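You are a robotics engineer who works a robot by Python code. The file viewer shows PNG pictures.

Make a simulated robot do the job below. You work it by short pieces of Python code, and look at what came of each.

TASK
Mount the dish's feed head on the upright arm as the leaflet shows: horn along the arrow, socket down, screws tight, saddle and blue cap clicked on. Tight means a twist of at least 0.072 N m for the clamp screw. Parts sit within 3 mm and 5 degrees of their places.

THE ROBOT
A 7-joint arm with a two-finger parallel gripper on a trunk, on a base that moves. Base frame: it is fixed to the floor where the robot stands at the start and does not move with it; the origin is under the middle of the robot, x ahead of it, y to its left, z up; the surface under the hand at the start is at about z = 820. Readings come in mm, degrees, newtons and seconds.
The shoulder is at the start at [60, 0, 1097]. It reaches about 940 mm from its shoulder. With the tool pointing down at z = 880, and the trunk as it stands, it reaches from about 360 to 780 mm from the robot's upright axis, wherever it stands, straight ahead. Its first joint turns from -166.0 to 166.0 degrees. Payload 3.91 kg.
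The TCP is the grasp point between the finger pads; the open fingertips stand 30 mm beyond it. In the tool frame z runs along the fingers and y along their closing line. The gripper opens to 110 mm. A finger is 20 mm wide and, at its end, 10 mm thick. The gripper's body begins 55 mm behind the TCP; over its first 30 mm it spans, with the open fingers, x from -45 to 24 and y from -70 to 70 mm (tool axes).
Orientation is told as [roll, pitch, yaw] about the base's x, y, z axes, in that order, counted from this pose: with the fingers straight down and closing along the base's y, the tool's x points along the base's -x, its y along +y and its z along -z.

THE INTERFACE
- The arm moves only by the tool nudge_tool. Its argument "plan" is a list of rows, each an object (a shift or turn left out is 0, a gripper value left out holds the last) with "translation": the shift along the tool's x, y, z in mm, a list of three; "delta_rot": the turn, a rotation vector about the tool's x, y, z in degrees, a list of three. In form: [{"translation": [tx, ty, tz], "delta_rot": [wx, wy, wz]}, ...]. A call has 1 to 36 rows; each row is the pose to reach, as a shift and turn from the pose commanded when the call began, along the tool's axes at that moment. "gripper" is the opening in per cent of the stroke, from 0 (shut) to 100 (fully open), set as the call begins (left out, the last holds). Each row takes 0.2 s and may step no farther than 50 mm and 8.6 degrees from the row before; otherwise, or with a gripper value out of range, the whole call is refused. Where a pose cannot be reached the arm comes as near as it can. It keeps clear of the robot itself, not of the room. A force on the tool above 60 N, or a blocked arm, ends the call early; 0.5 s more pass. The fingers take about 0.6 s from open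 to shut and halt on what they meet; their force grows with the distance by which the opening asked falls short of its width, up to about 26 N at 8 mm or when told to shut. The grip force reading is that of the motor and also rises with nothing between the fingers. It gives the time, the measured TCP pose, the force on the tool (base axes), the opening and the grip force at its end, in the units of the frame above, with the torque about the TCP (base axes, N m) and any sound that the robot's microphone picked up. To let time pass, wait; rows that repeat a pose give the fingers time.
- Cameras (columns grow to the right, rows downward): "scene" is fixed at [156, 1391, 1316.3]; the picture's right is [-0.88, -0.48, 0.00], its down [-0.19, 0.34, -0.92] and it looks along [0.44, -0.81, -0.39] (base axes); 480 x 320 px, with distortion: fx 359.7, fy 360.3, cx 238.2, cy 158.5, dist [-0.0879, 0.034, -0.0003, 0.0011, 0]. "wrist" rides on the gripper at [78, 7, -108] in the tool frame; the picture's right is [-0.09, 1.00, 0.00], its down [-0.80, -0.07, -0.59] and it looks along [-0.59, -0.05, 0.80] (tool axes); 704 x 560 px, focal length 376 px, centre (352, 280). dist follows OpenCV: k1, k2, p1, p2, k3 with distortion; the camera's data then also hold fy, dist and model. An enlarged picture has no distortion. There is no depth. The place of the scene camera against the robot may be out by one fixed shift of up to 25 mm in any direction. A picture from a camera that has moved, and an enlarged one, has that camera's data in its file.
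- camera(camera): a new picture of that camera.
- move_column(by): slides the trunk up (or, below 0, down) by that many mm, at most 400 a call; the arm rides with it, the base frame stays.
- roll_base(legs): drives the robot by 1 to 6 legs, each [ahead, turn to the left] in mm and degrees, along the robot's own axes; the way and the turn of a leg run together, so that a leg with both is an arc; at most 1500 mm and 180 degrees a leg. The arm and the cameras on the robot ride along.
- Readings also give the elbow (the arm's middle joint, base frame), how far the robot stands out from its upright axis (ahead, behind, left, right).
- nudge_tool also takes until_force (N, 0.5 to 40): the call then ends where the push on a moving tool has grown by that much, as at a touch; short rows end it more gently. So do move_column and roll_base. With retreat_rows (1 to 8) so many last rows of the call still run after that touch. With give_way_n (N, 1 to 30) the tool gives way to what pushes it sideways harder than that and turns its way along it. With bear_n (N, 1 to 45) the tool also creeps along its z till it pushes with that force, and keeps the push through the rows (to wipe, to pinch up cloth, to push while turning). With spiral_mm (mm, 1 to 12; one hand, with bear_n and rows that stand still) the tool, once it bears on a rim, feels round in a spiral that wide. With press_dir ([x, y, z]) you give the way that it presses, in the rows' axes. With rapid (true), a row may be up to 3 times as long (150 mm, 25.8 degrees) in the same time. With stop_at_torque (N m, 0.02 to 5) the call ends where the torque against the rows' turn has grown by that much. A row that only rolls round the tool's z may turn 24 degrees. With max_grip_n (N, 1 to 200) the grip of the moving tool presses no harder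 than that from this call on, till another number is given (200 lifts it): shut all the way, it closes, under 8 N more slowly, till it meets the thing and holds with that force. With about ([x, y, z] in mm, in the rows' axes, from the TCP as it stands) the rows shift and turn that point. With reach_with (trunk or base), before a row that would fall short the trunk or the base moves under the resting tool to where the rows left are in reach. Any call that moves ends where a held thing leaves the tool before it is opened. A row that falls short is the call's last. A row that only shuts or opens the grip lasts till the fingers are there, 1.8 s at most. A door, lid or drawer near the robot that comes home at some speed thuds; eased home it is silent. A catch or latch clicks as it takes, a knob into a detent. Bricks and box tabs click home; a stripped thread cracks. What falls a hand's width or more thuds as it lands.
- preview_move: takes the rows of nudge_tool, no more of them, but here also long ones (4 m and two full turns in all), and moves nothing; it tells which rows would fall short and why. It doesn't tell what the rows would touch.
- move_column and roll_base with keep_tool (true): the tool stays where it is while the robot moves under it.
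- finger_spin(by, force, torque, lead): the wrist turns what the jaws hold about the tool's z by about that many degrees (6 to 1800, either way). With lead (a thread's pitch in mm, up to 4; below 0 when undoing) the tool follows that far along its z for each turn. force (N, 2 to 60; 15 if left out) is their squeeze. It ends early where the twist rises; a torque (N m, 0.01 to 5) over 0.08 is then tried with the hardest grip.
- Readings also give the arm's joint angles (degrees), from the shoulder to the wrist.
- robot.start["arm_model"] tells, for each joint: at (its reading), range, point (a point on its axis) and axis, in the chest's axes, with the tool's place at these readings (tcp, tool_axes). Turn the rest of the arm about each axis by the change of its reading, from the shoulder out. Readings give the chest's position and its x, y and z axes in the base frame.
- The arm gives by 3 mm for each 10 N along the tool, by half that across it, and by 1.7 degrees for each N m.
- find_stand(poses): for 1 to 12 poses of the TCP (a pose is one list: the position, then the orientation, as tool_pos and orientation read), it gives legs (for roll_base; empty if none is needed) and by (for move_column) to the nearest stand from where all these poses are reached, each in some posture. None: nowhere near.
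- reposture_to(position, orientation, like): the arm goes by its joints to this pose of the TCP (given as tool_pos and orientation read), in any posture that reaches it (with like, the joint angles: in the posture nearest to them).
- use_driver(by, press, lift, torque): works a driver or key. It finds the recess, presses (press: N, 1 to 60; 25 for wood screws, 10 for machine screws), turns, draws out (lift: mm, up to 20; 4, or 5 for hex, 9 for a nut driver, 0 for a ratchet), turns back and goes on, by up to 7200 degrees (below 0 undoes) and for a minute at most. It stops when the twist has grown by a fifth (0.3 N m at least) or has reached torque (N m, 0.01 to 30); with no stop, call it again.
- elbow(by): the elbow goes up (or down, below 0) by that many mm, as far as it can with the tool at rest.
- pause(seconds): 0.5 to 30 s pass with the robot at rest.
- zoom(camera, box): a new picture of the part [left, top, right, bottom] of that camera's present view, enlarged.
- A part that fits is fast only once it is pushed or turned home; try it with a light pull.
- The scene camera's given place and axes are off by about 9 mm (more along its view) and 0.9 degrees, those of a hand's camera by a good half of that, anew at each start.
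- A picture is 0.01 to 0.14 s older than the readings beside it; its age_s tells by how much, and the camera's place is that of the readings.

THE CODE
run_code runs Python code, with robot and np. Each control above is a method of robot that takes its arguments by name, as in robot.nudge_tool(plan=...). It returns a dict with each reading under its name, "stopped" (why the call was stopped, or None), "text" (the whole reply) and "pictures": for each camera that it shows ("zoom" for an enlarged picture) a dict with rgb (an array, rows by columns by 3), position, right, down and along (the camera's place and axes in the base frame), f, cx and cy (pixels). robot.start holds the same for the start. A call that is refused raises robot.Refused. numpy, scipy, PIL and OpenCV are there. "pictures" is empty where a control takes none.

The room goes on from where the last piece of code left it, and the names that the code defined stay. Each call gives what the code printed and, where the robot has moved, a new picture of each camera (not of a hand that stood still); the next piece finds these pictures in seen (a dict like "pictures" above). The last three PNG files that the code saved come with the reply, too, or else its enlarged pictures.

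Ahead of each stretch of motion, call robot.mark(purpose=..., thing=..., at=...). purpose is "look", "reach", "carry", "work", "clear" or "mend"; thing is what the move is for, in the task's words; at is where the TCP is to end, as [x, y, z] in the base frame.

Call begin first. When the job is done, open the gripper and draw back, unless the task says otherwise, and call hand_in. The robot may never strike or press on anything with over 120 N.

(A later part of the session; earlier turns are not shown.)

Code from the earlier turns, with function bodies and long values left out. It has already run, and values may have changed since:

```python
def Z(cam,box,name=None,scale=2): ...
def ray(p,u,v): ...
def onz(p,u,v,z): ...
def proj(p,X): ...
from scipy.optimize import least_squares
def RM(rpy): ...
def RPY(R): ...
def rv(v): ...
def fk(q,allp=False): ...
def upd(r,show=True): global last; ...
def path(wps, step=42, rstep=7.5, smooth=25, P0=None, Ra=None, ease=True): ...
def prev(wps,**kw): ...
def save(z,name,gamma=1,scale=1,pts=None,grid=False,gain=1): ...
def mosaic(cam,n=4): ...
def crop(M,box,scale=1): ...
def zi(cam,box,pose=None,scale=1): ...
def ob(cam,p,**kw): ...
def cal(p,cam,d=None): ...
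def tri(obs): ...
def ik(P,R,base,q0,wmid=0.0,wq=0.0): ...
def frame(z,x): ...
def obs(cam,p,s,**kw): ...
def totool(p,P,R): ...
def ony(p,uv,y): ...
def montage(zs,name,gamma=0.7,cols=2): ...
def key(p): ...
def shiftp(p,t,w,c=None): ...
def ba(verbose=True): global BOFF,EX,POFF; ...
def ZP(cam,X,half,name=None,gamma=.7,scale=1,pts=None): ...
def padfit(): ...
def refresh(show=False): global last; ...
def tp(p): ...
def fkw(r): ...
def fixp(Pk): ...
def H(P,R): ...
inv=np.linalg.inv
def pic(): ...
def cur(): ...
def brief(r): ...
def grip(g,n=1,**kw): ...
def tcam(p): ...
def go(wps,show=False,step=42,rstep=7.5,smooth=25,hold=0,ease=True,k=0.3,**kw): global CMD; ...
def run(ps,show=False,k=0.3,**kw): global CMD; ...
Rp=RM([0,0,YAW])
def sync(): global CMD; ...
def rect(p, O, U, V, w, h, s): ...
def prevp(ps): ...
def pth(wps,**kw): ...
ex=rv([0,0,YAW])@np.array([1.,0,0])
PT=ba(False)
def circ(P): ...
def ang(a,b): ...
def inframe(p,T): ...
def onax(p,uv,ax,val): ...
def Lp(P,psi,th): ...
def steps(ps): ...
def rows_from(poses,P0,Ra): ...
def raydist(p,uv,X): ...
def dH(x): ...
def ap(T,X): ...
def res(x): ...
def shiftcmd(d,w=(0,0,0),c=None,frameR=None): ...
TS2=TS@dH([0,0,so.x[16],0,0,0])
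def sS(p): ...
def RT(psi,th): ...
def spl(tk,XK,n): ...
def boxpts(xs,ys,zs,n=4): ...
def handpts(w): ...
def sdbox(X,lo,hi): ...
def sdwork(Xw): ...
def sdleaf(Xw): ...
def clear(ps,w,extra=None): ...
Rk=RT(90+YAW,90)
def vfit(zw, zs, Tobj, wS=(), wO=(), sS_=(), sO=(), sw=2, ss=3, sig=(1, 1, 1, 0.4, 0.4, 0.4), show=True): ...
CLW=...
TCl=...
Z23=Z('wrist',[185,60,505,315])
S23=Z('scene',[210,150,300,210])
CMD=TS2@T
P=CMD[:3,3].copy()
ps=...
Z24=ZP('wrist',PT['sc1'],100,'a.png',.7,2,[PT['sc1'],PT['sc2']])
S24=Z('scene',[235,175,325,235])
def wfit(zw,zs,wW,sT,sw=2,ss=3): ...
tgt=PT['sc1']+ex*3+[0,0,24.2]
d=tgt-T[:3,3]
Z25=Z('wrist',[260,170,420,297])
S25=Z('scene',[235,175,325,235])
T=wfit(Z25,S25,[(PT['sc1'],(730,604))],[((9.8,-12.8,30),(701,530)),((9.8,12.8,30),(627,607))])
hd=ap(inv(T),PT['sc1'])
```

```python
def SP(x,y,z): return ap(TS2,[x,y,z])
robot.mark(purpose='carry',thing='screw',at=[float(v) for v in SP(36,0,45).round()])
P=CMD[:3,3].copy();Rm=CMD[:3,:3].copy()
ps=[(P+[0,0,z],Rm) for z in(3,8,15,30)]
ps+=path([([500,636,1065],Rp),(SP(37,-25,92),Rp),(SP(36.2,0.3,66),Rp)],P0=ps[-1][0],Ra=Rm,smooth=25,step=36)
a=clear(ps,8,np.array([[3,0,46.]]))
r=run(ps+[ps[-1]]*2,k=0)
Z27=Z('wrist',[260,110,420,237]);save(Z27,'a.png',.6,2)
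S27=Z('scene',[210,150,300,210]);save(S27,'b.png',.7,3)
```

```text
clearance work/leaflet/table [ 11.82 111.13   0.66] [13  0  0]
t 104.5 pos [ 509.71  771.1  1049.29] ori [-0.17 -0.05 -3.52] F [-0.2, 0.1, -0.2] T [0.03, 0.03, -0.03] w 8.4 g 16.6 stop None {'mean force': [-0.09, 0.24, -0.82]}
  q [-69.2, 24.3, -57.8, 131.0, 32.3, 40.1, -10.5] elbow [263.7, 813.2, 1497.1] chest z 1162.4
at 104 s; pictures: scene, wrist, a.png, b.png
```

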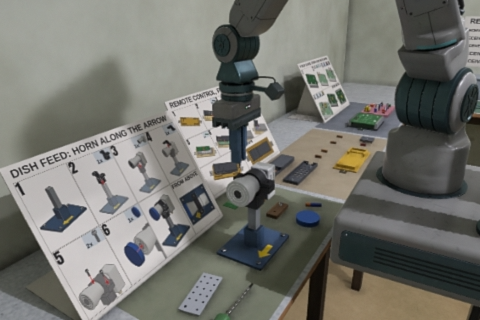

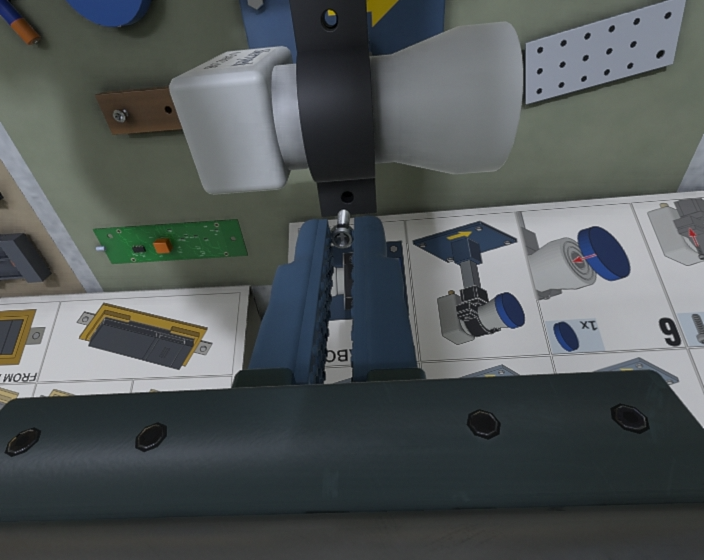

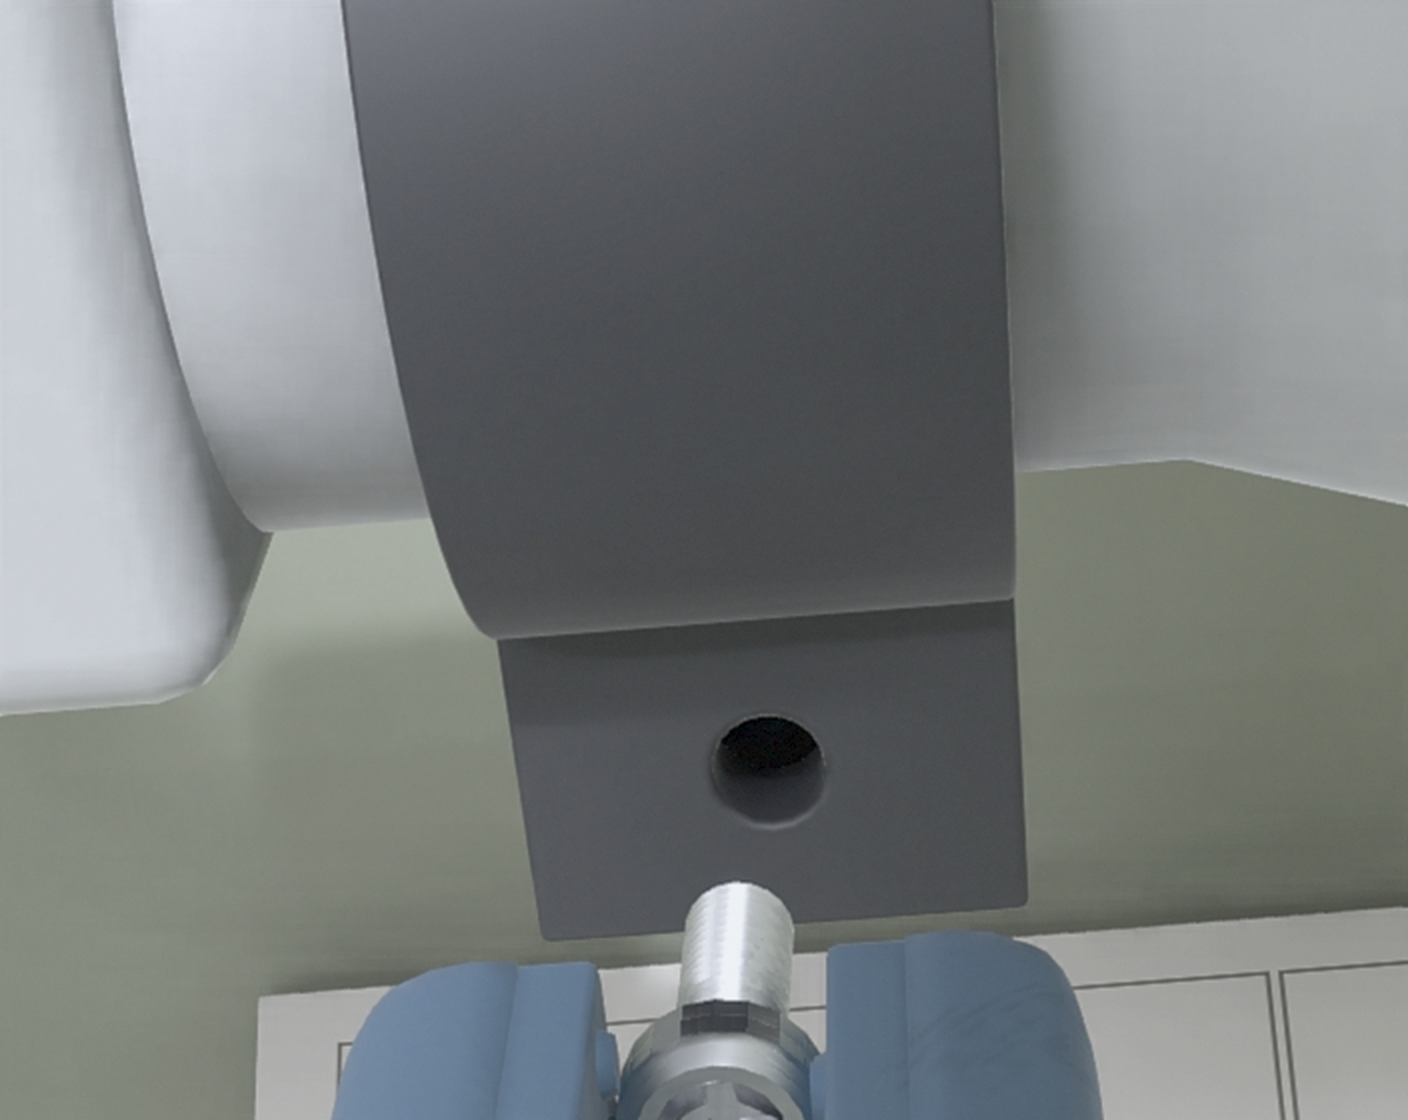

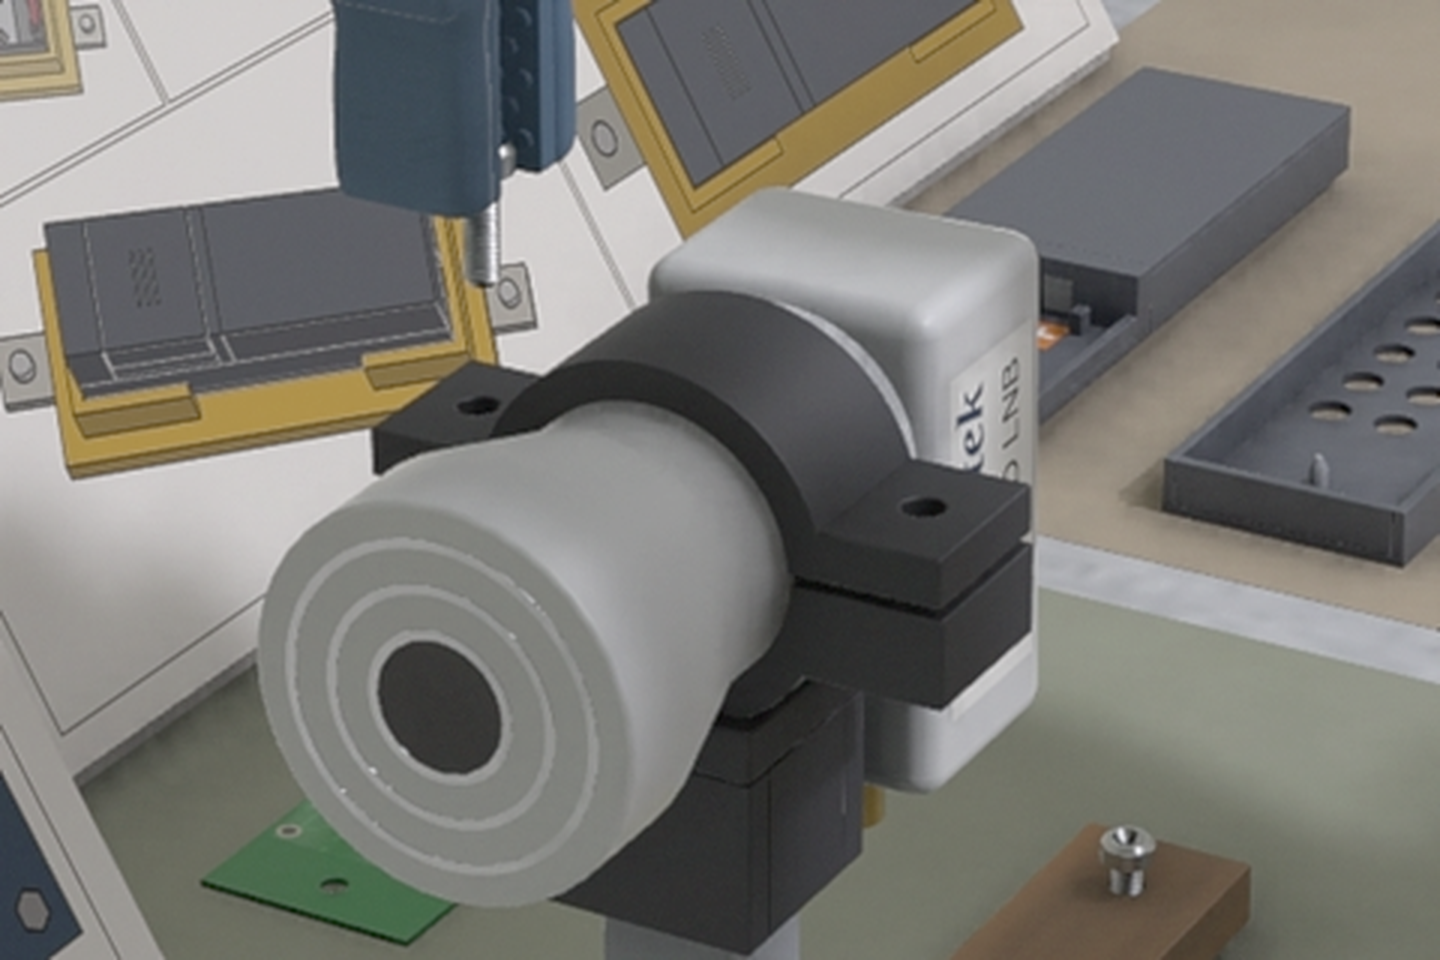

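```python
def pair(zw,zs,a,b,sw=2,ss=3):
    cw=inframe(cal(zw,'w'),TS2);cs=sS(zs);X=tri([(cw,np.array(a)/sw),(cs,np.array(b)/ss)]);return X,raydist(cw,np.array(a)/sw,X)
Xh,e1=pair(Z27,S27,(769,773),(479,405));Xt,e2=pair(Z27,S27,(739,934),(484,280));print(Xh,Xt,Xt-Xh,e1,e2)
print('tip in tool',ap(inv(H(*tp(Z27)))@TS2,Xt),'head',onz(tcam(Z27),721/2,(610+528)/2,25))
d=Xh-Xt
r=go([shiftcmd([d[0],d[1],d[2]*.5]),shiftcmd([d[0],d[1],d[2]+3.5])],step=4,smooth=0,hold=2,k=0)
Z28=Z('wrist',[285,165,405,260]);save(Z28,'a.png',.6,2)
S28=Z('scene',[210,150,290,203]);save(S28,'b.png',.6,3)
```

```text
[32.74  1.03  8.3 ] [32.46 -0.09 26.04] [-0.27 -1.12 17.74] [-0.01  0.02 -0.  ] [-0.05  0.2  -0.04]
tip in tool [ 3.45  0.18 44.58] head [ 3.78 -0.01 25.  ]
t 106.0 pos [ 509.75  771.15 1034.2 ] ori [-0.12 -0.06 -3.47] F [1.1, -0.1, 0.7] T [0.04, -0.04, 0.01] w 8.4 g 16.8 stop None {'mean force': [0.03, 0.13, -0.26]}
  q [-66.6, 25.9, -54.7, 131.7, 35.2, 38.0, -12.8] elbow [272.8, 816.4, 1495.8] chest z 1162.4
at 106 s; pictures: scene, wrist, a.png, b.png
```

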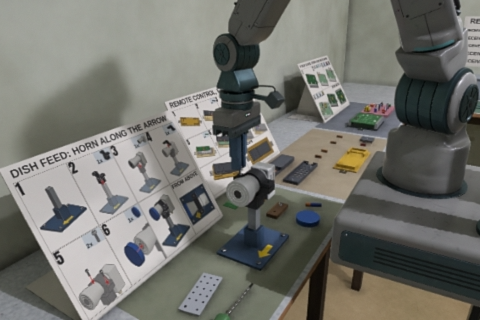

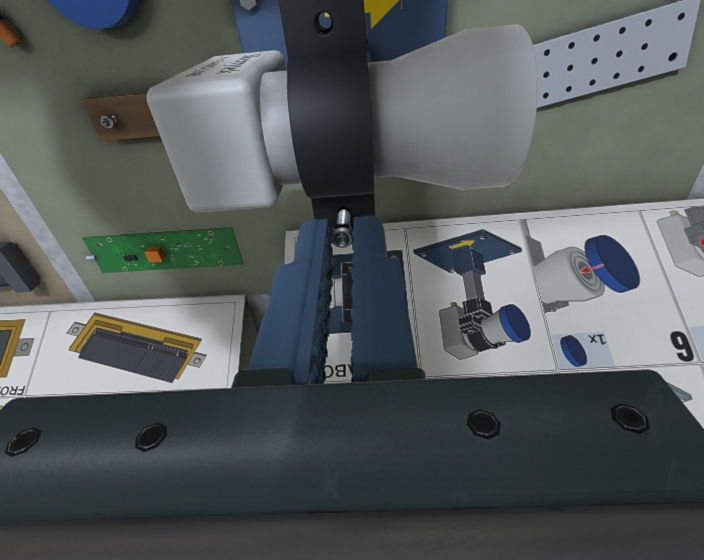

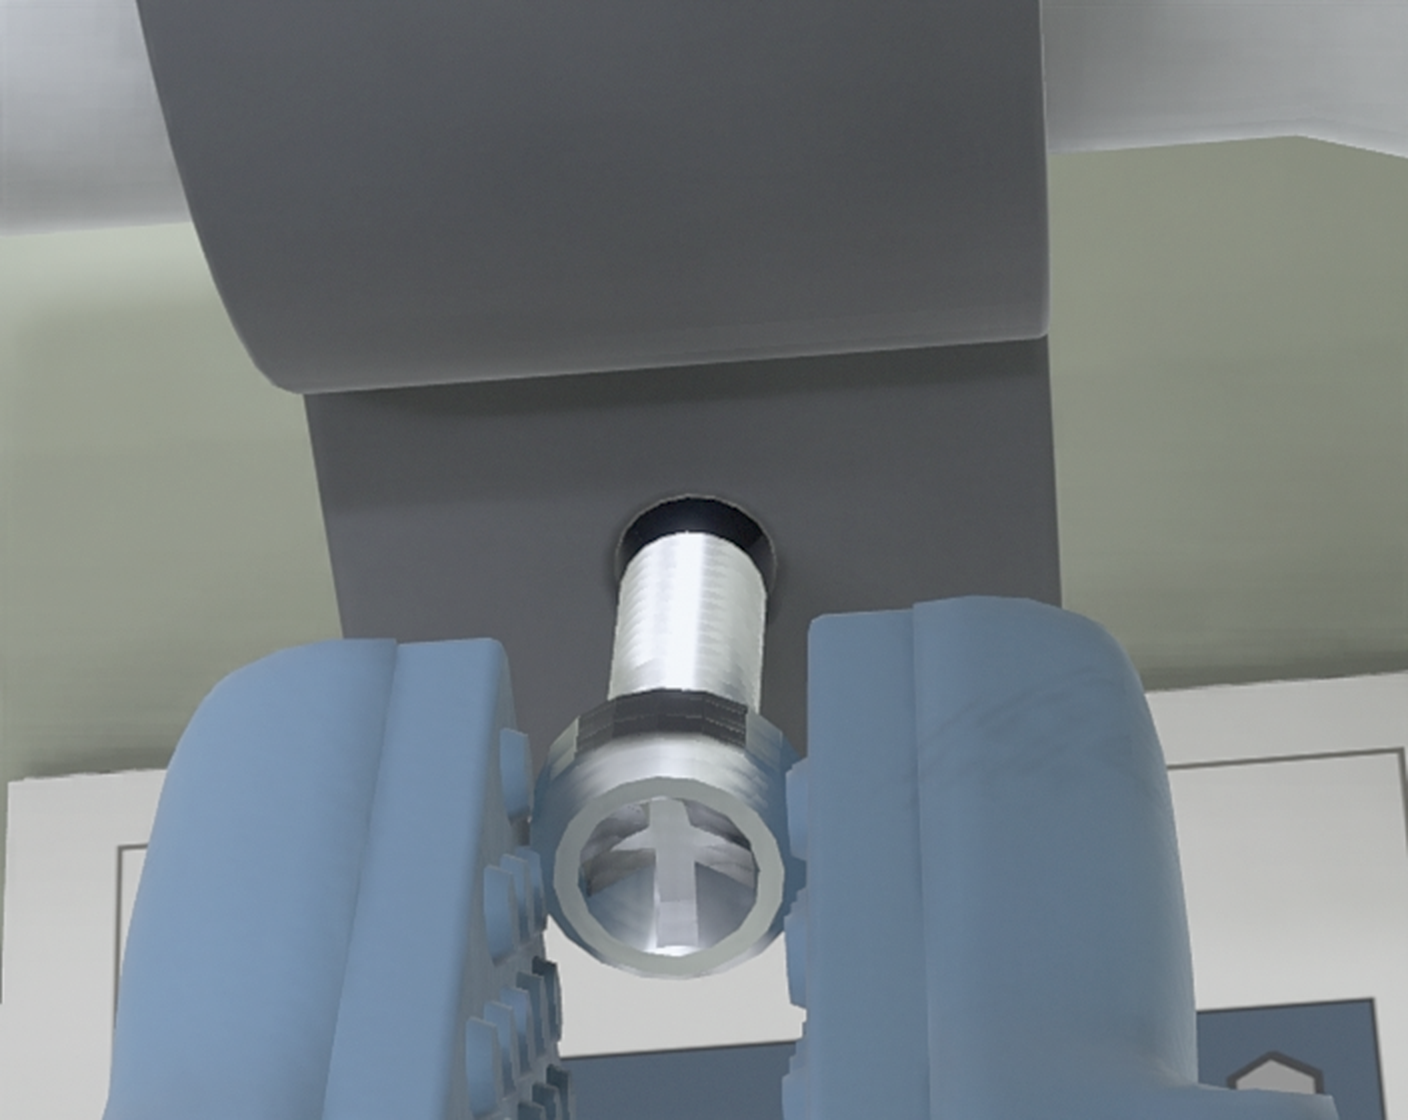

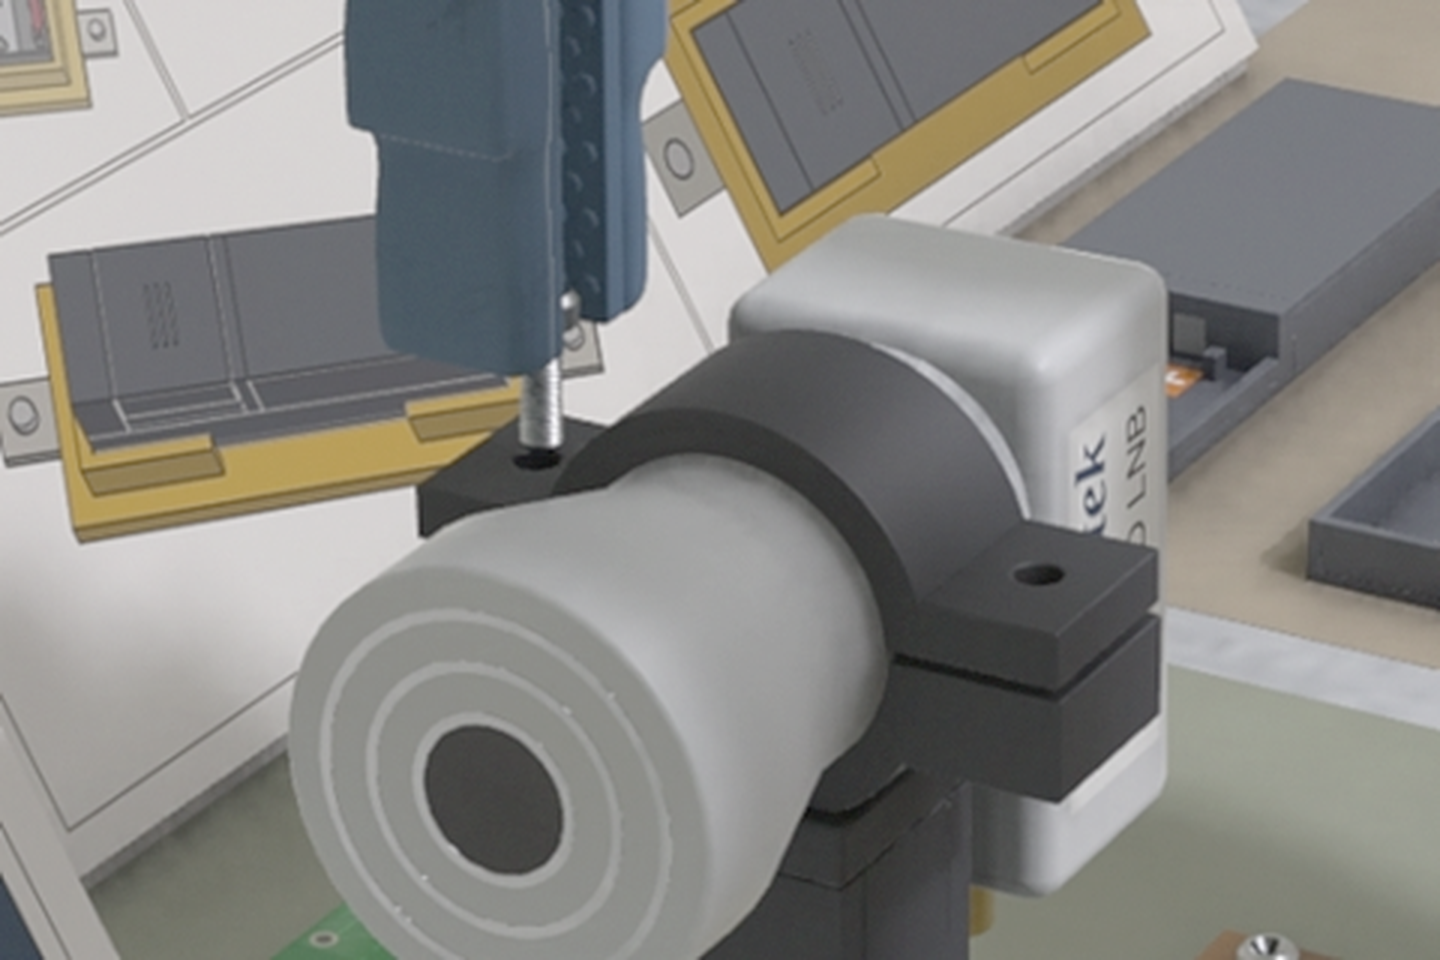

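```python
Xh,e1=pair(Z28,S28,(696,572),(537,459));Xt,e2=pair(Z28,S28,(692,603),(541,440));print(Xh,Xt,Xt-Xh,e1,e2)
d=Xh-Xt
r=go([shiftcmd([d[0],d[1],-1.5]),shiftcmd([d[0],d[1],-6.5])],step=1.2,smooth=0,k=0,until_force=2,ease=False)
Z29=Z('wrist',[285,165,405,260]);save(Z29,'a.png',.6,2)
S29=Z('scene',[210,150,290,203]);save(S29,'b.png',.6,3)
```

```text
[33.34  0.1   7.75] [33.02 -0.02 10.32] [-0.32 -0.13  2.57] [ 0.02 -0.08  0.02] [-0.03  0.11 -0.02]
t 107.4 pos [ 510.96  771.74 1025.08] ori [-0.15  0.03 -3.52] F [0.8, 0.7, -0.1] T [-0.04, 0.0, 0.03] w 8.4 g 16.2 stop None {}
  q [-65.1, 26.9, -53.2, 131.9, 36.6, 37.1, -14.0] elbow [279.0, 821.5, 1492.1] chest z 1162.4
at 107 s; pictures: scene, wrist, a.png, b.png
```

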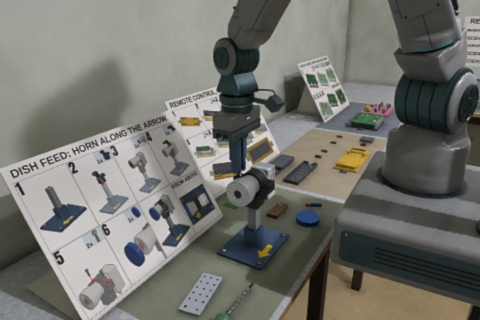

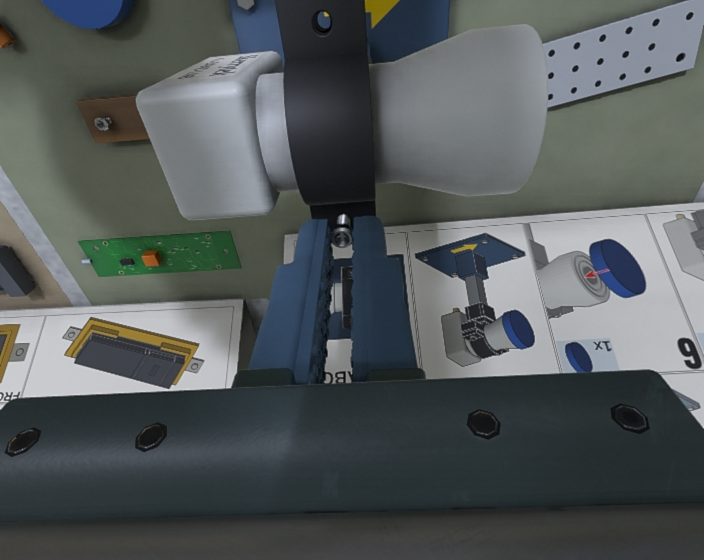

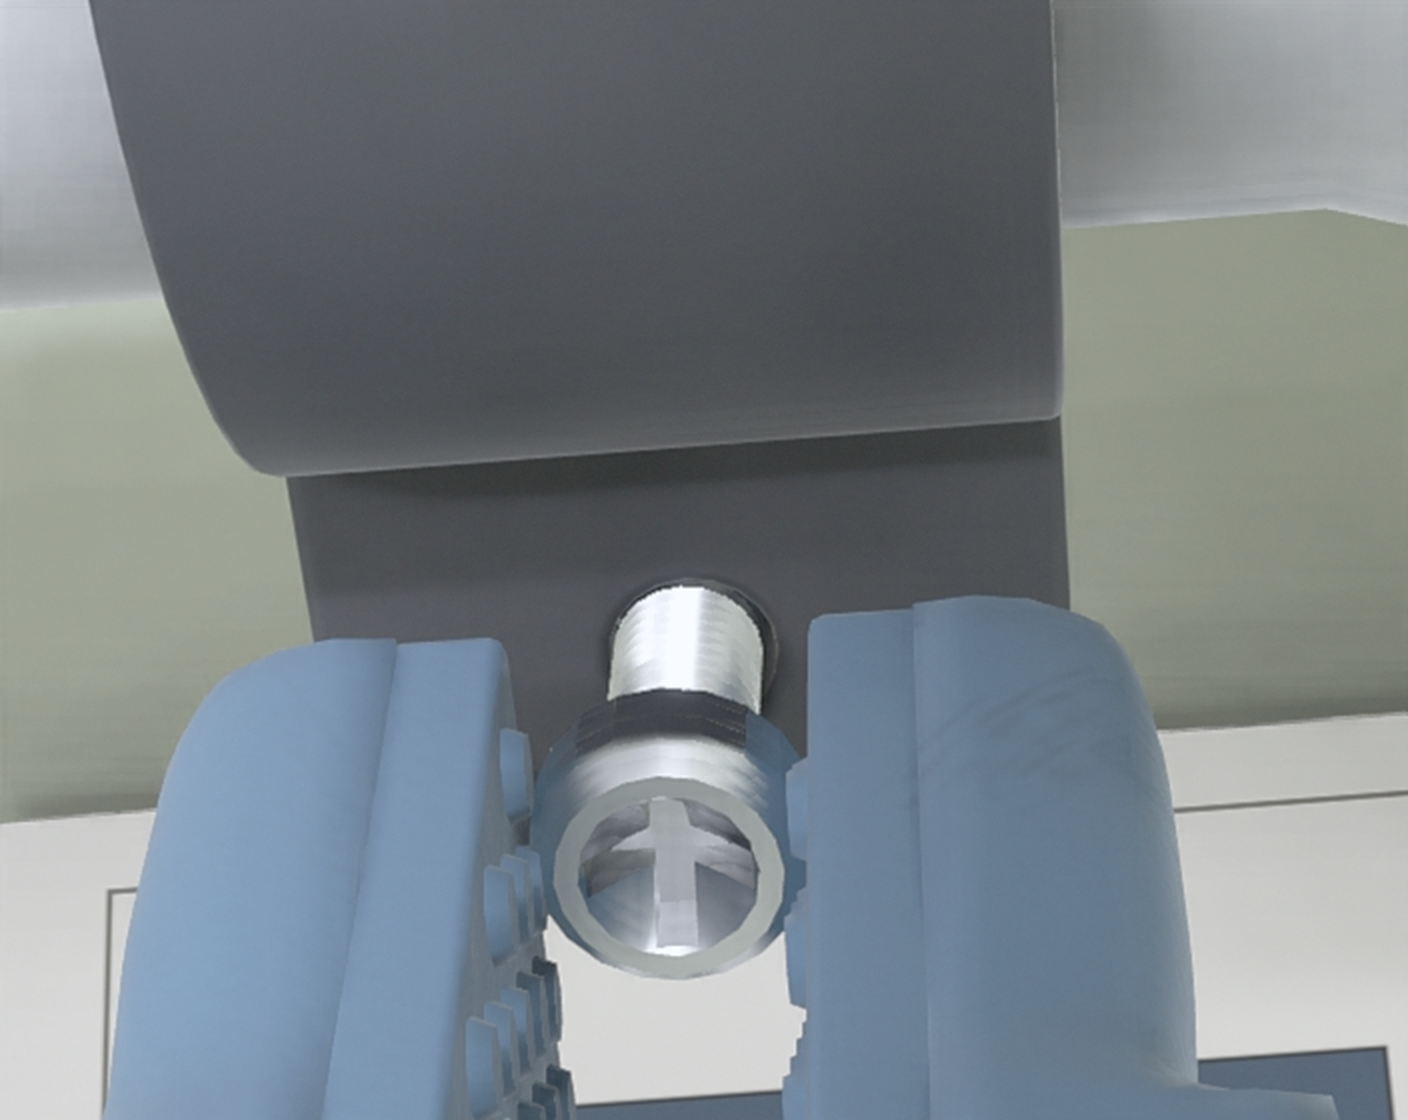

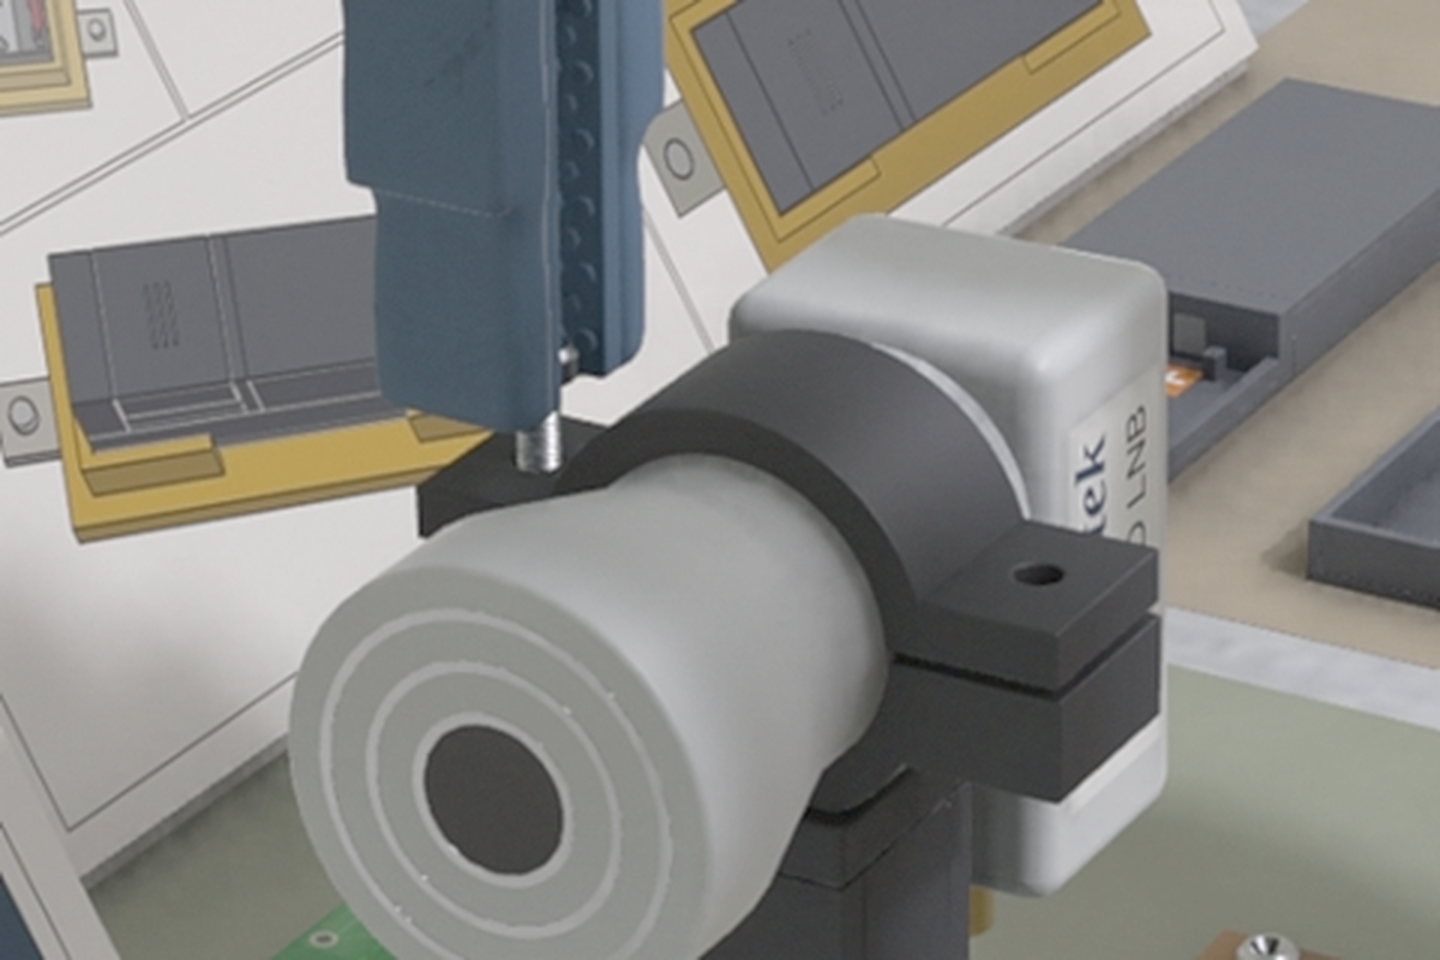

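```python
r=go([shiftcmd([0,0,-8])],step=1.0,smooth=0,k=0,until_force=2.5,ease=False)
Z30=Z('wrist',[285,165,405,260]);save(Z30,'a.png',.6,2)
S30=Z('scene',[210,150,290,203]);save(S30,'b.png',.6,3)
```

```text
t 109.6 pos [ 510.66  771.98 1019.3 ] ori [-0.11 -0.06 -3.39] F [-0.1, -0.4, -0.1] T [-0.05, 0.02, 0.01] w 8.4 g 16.8 stop stopped in row 8: the force on the tool changed by as much as was asked; the commanded pose now lies on the row's line, as far along as the tool got {'stopped in row 8': "the force on the tool changed by as much as was asked; the commanded pose now lies on the row's line, as far along as the tool got"}
  q [-64.0, 27.6, -51.8, 132.1, 37.8, 36.1, -15.0] elbow [285.3, 823.0, 1489.8] chest z 1162.4
at 110 s; pictures: scene, wrist, a.png, b.png
```

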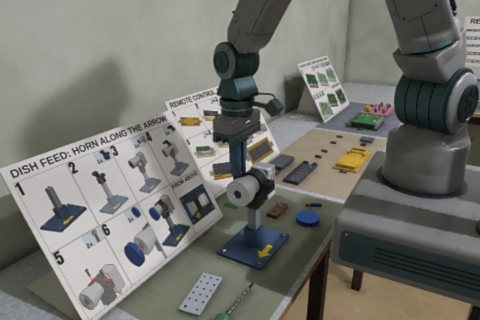

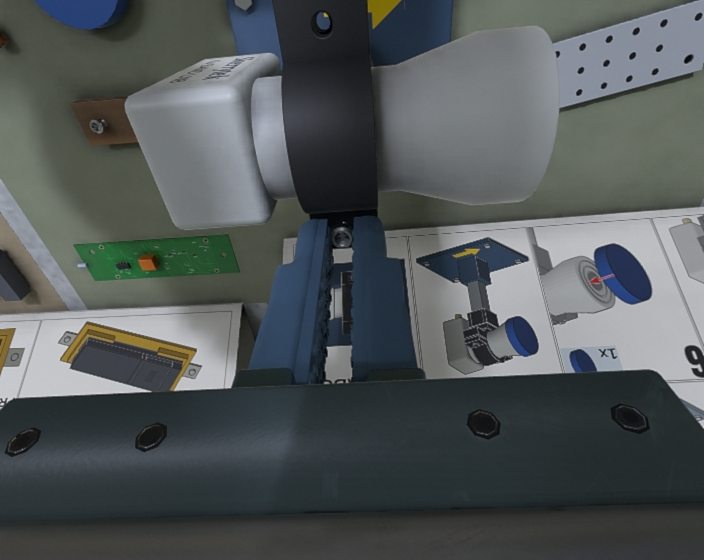

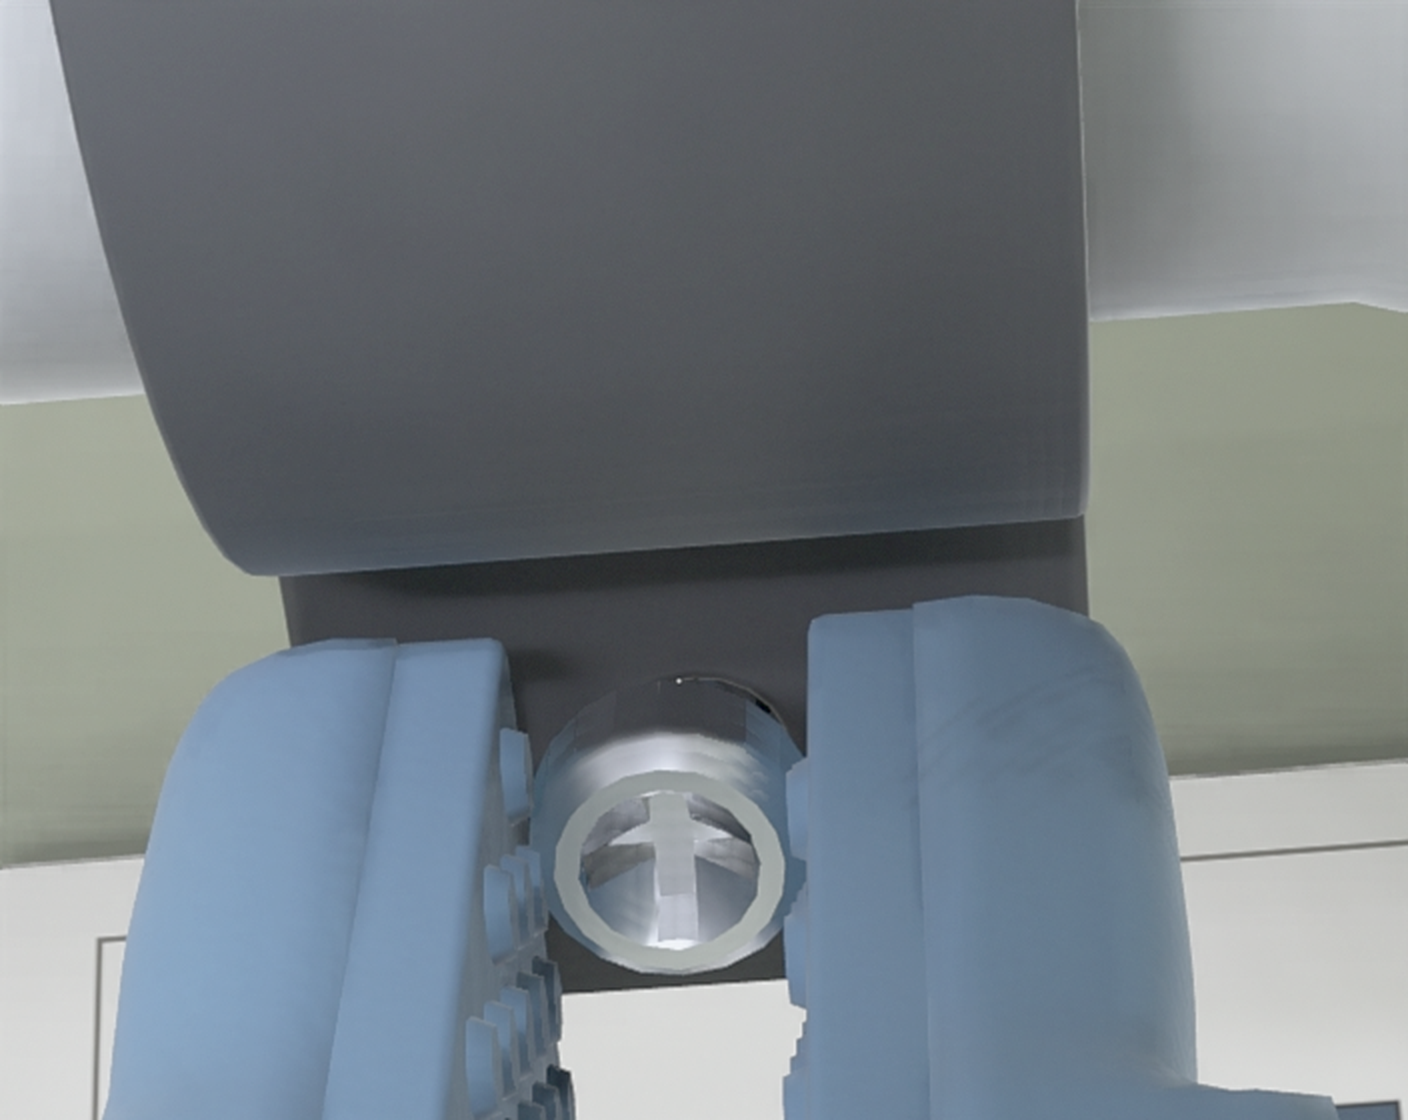

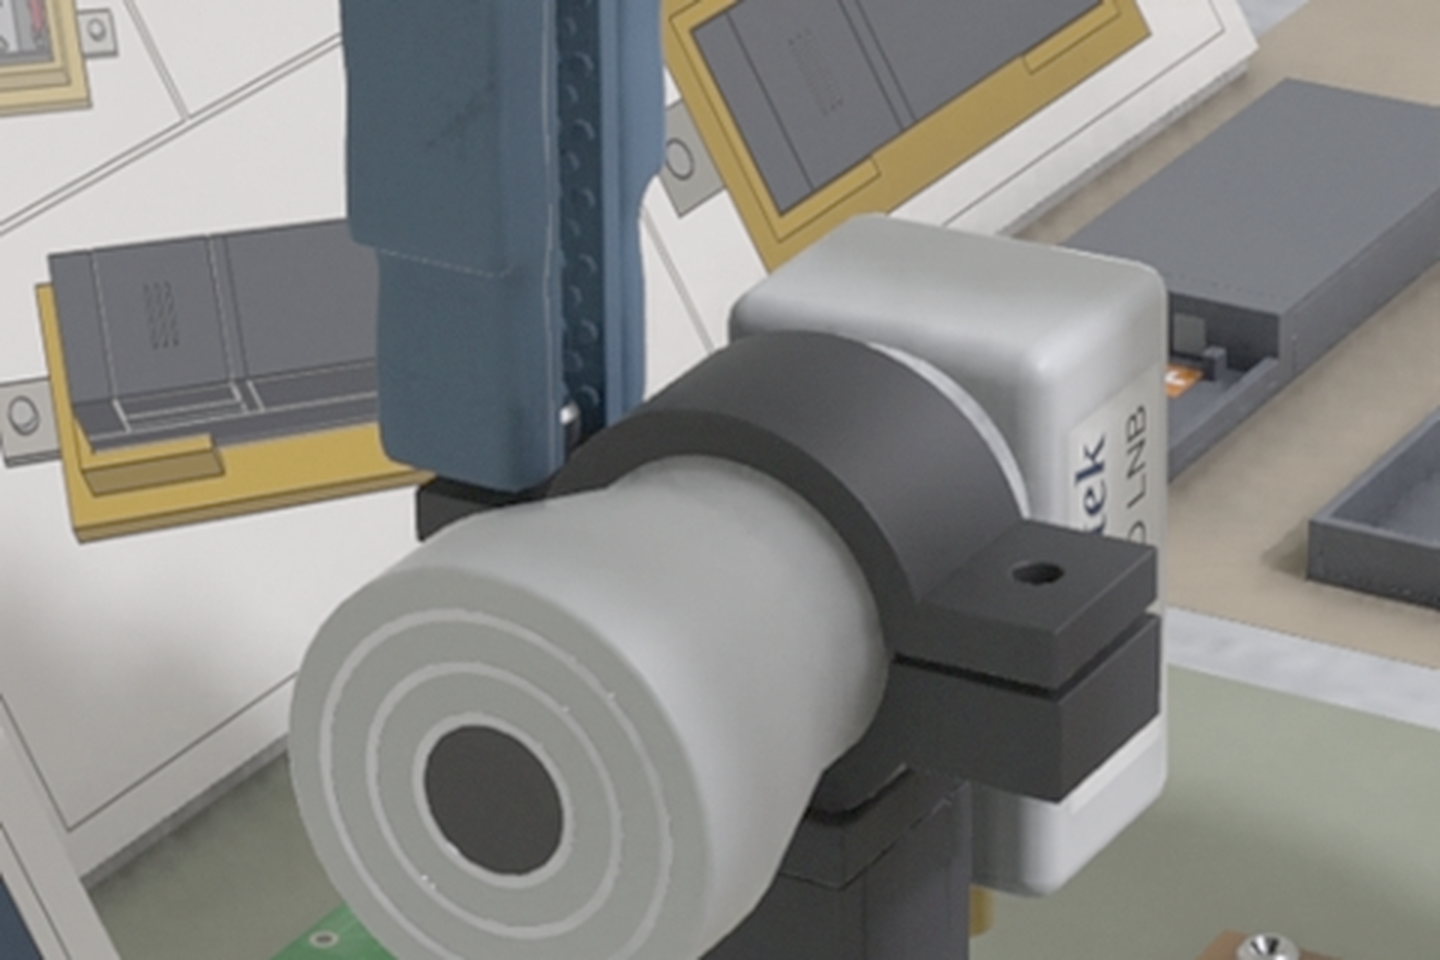

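```python
robot.mark(purpose='clear',thing='screw',at=[510,772,1019])
grip(17)
robot.mark(purpose='reach',thing='second screw',at=[481,595,864])
P=CMD[:3,3].copy();tgt=PT['sc2']-ex*3+[0,0,24.6]
ps=pth([(P+[1,0,62],Rp),([492,630,1070],Rp),([482,596,1000],Rp),(tgt+[0,0,20],Rp)],smooth=20,step=36)
a=clear(ps,19)
r=run(ps+[ps[-1]],k=0.1)
Z31=ZP('wrist',PT['sc2'],80,'a.png',.7,2,[PT['sc2']])
S31=Z('scene',[235,175,325,235]);save(S31,'b.png',.7,3)
S31b=Z('scene',[210,150,290,203]);save(S31b,'c.png',.6,3)
```

```text
t 111.1 pos [ 510.66  772.25 1019.3 ] ori [-0.14 -0.06 -3.37] F [-0.6, 0.4, -0.2] T [-0.02, 0.06, 0.01] w 18.2 g 0.1 stop None {'mean force': [-0.08, -0.54, 0.13]}
clearance work/leaflet/table [  2.64 137.67  33.71] [ 0 12 12]
t 114.5 pos [479.9  595.2  883.23] ori [ 0.06 -0.03 -2.95] F [-0.3, 0.0, -0.1] T [0.03, 0.02, 0.02] w 18.2 g 0.1 stop None {}
  q [-3.1, 40.0, -14.7, 138.6, 76.4, 9.6, -83.5] elbow [438.0, 661.5, 1429.8] chest z 1164.3
at 114 s; pictures: scene, wrist, a.png, b.png, c.png
```

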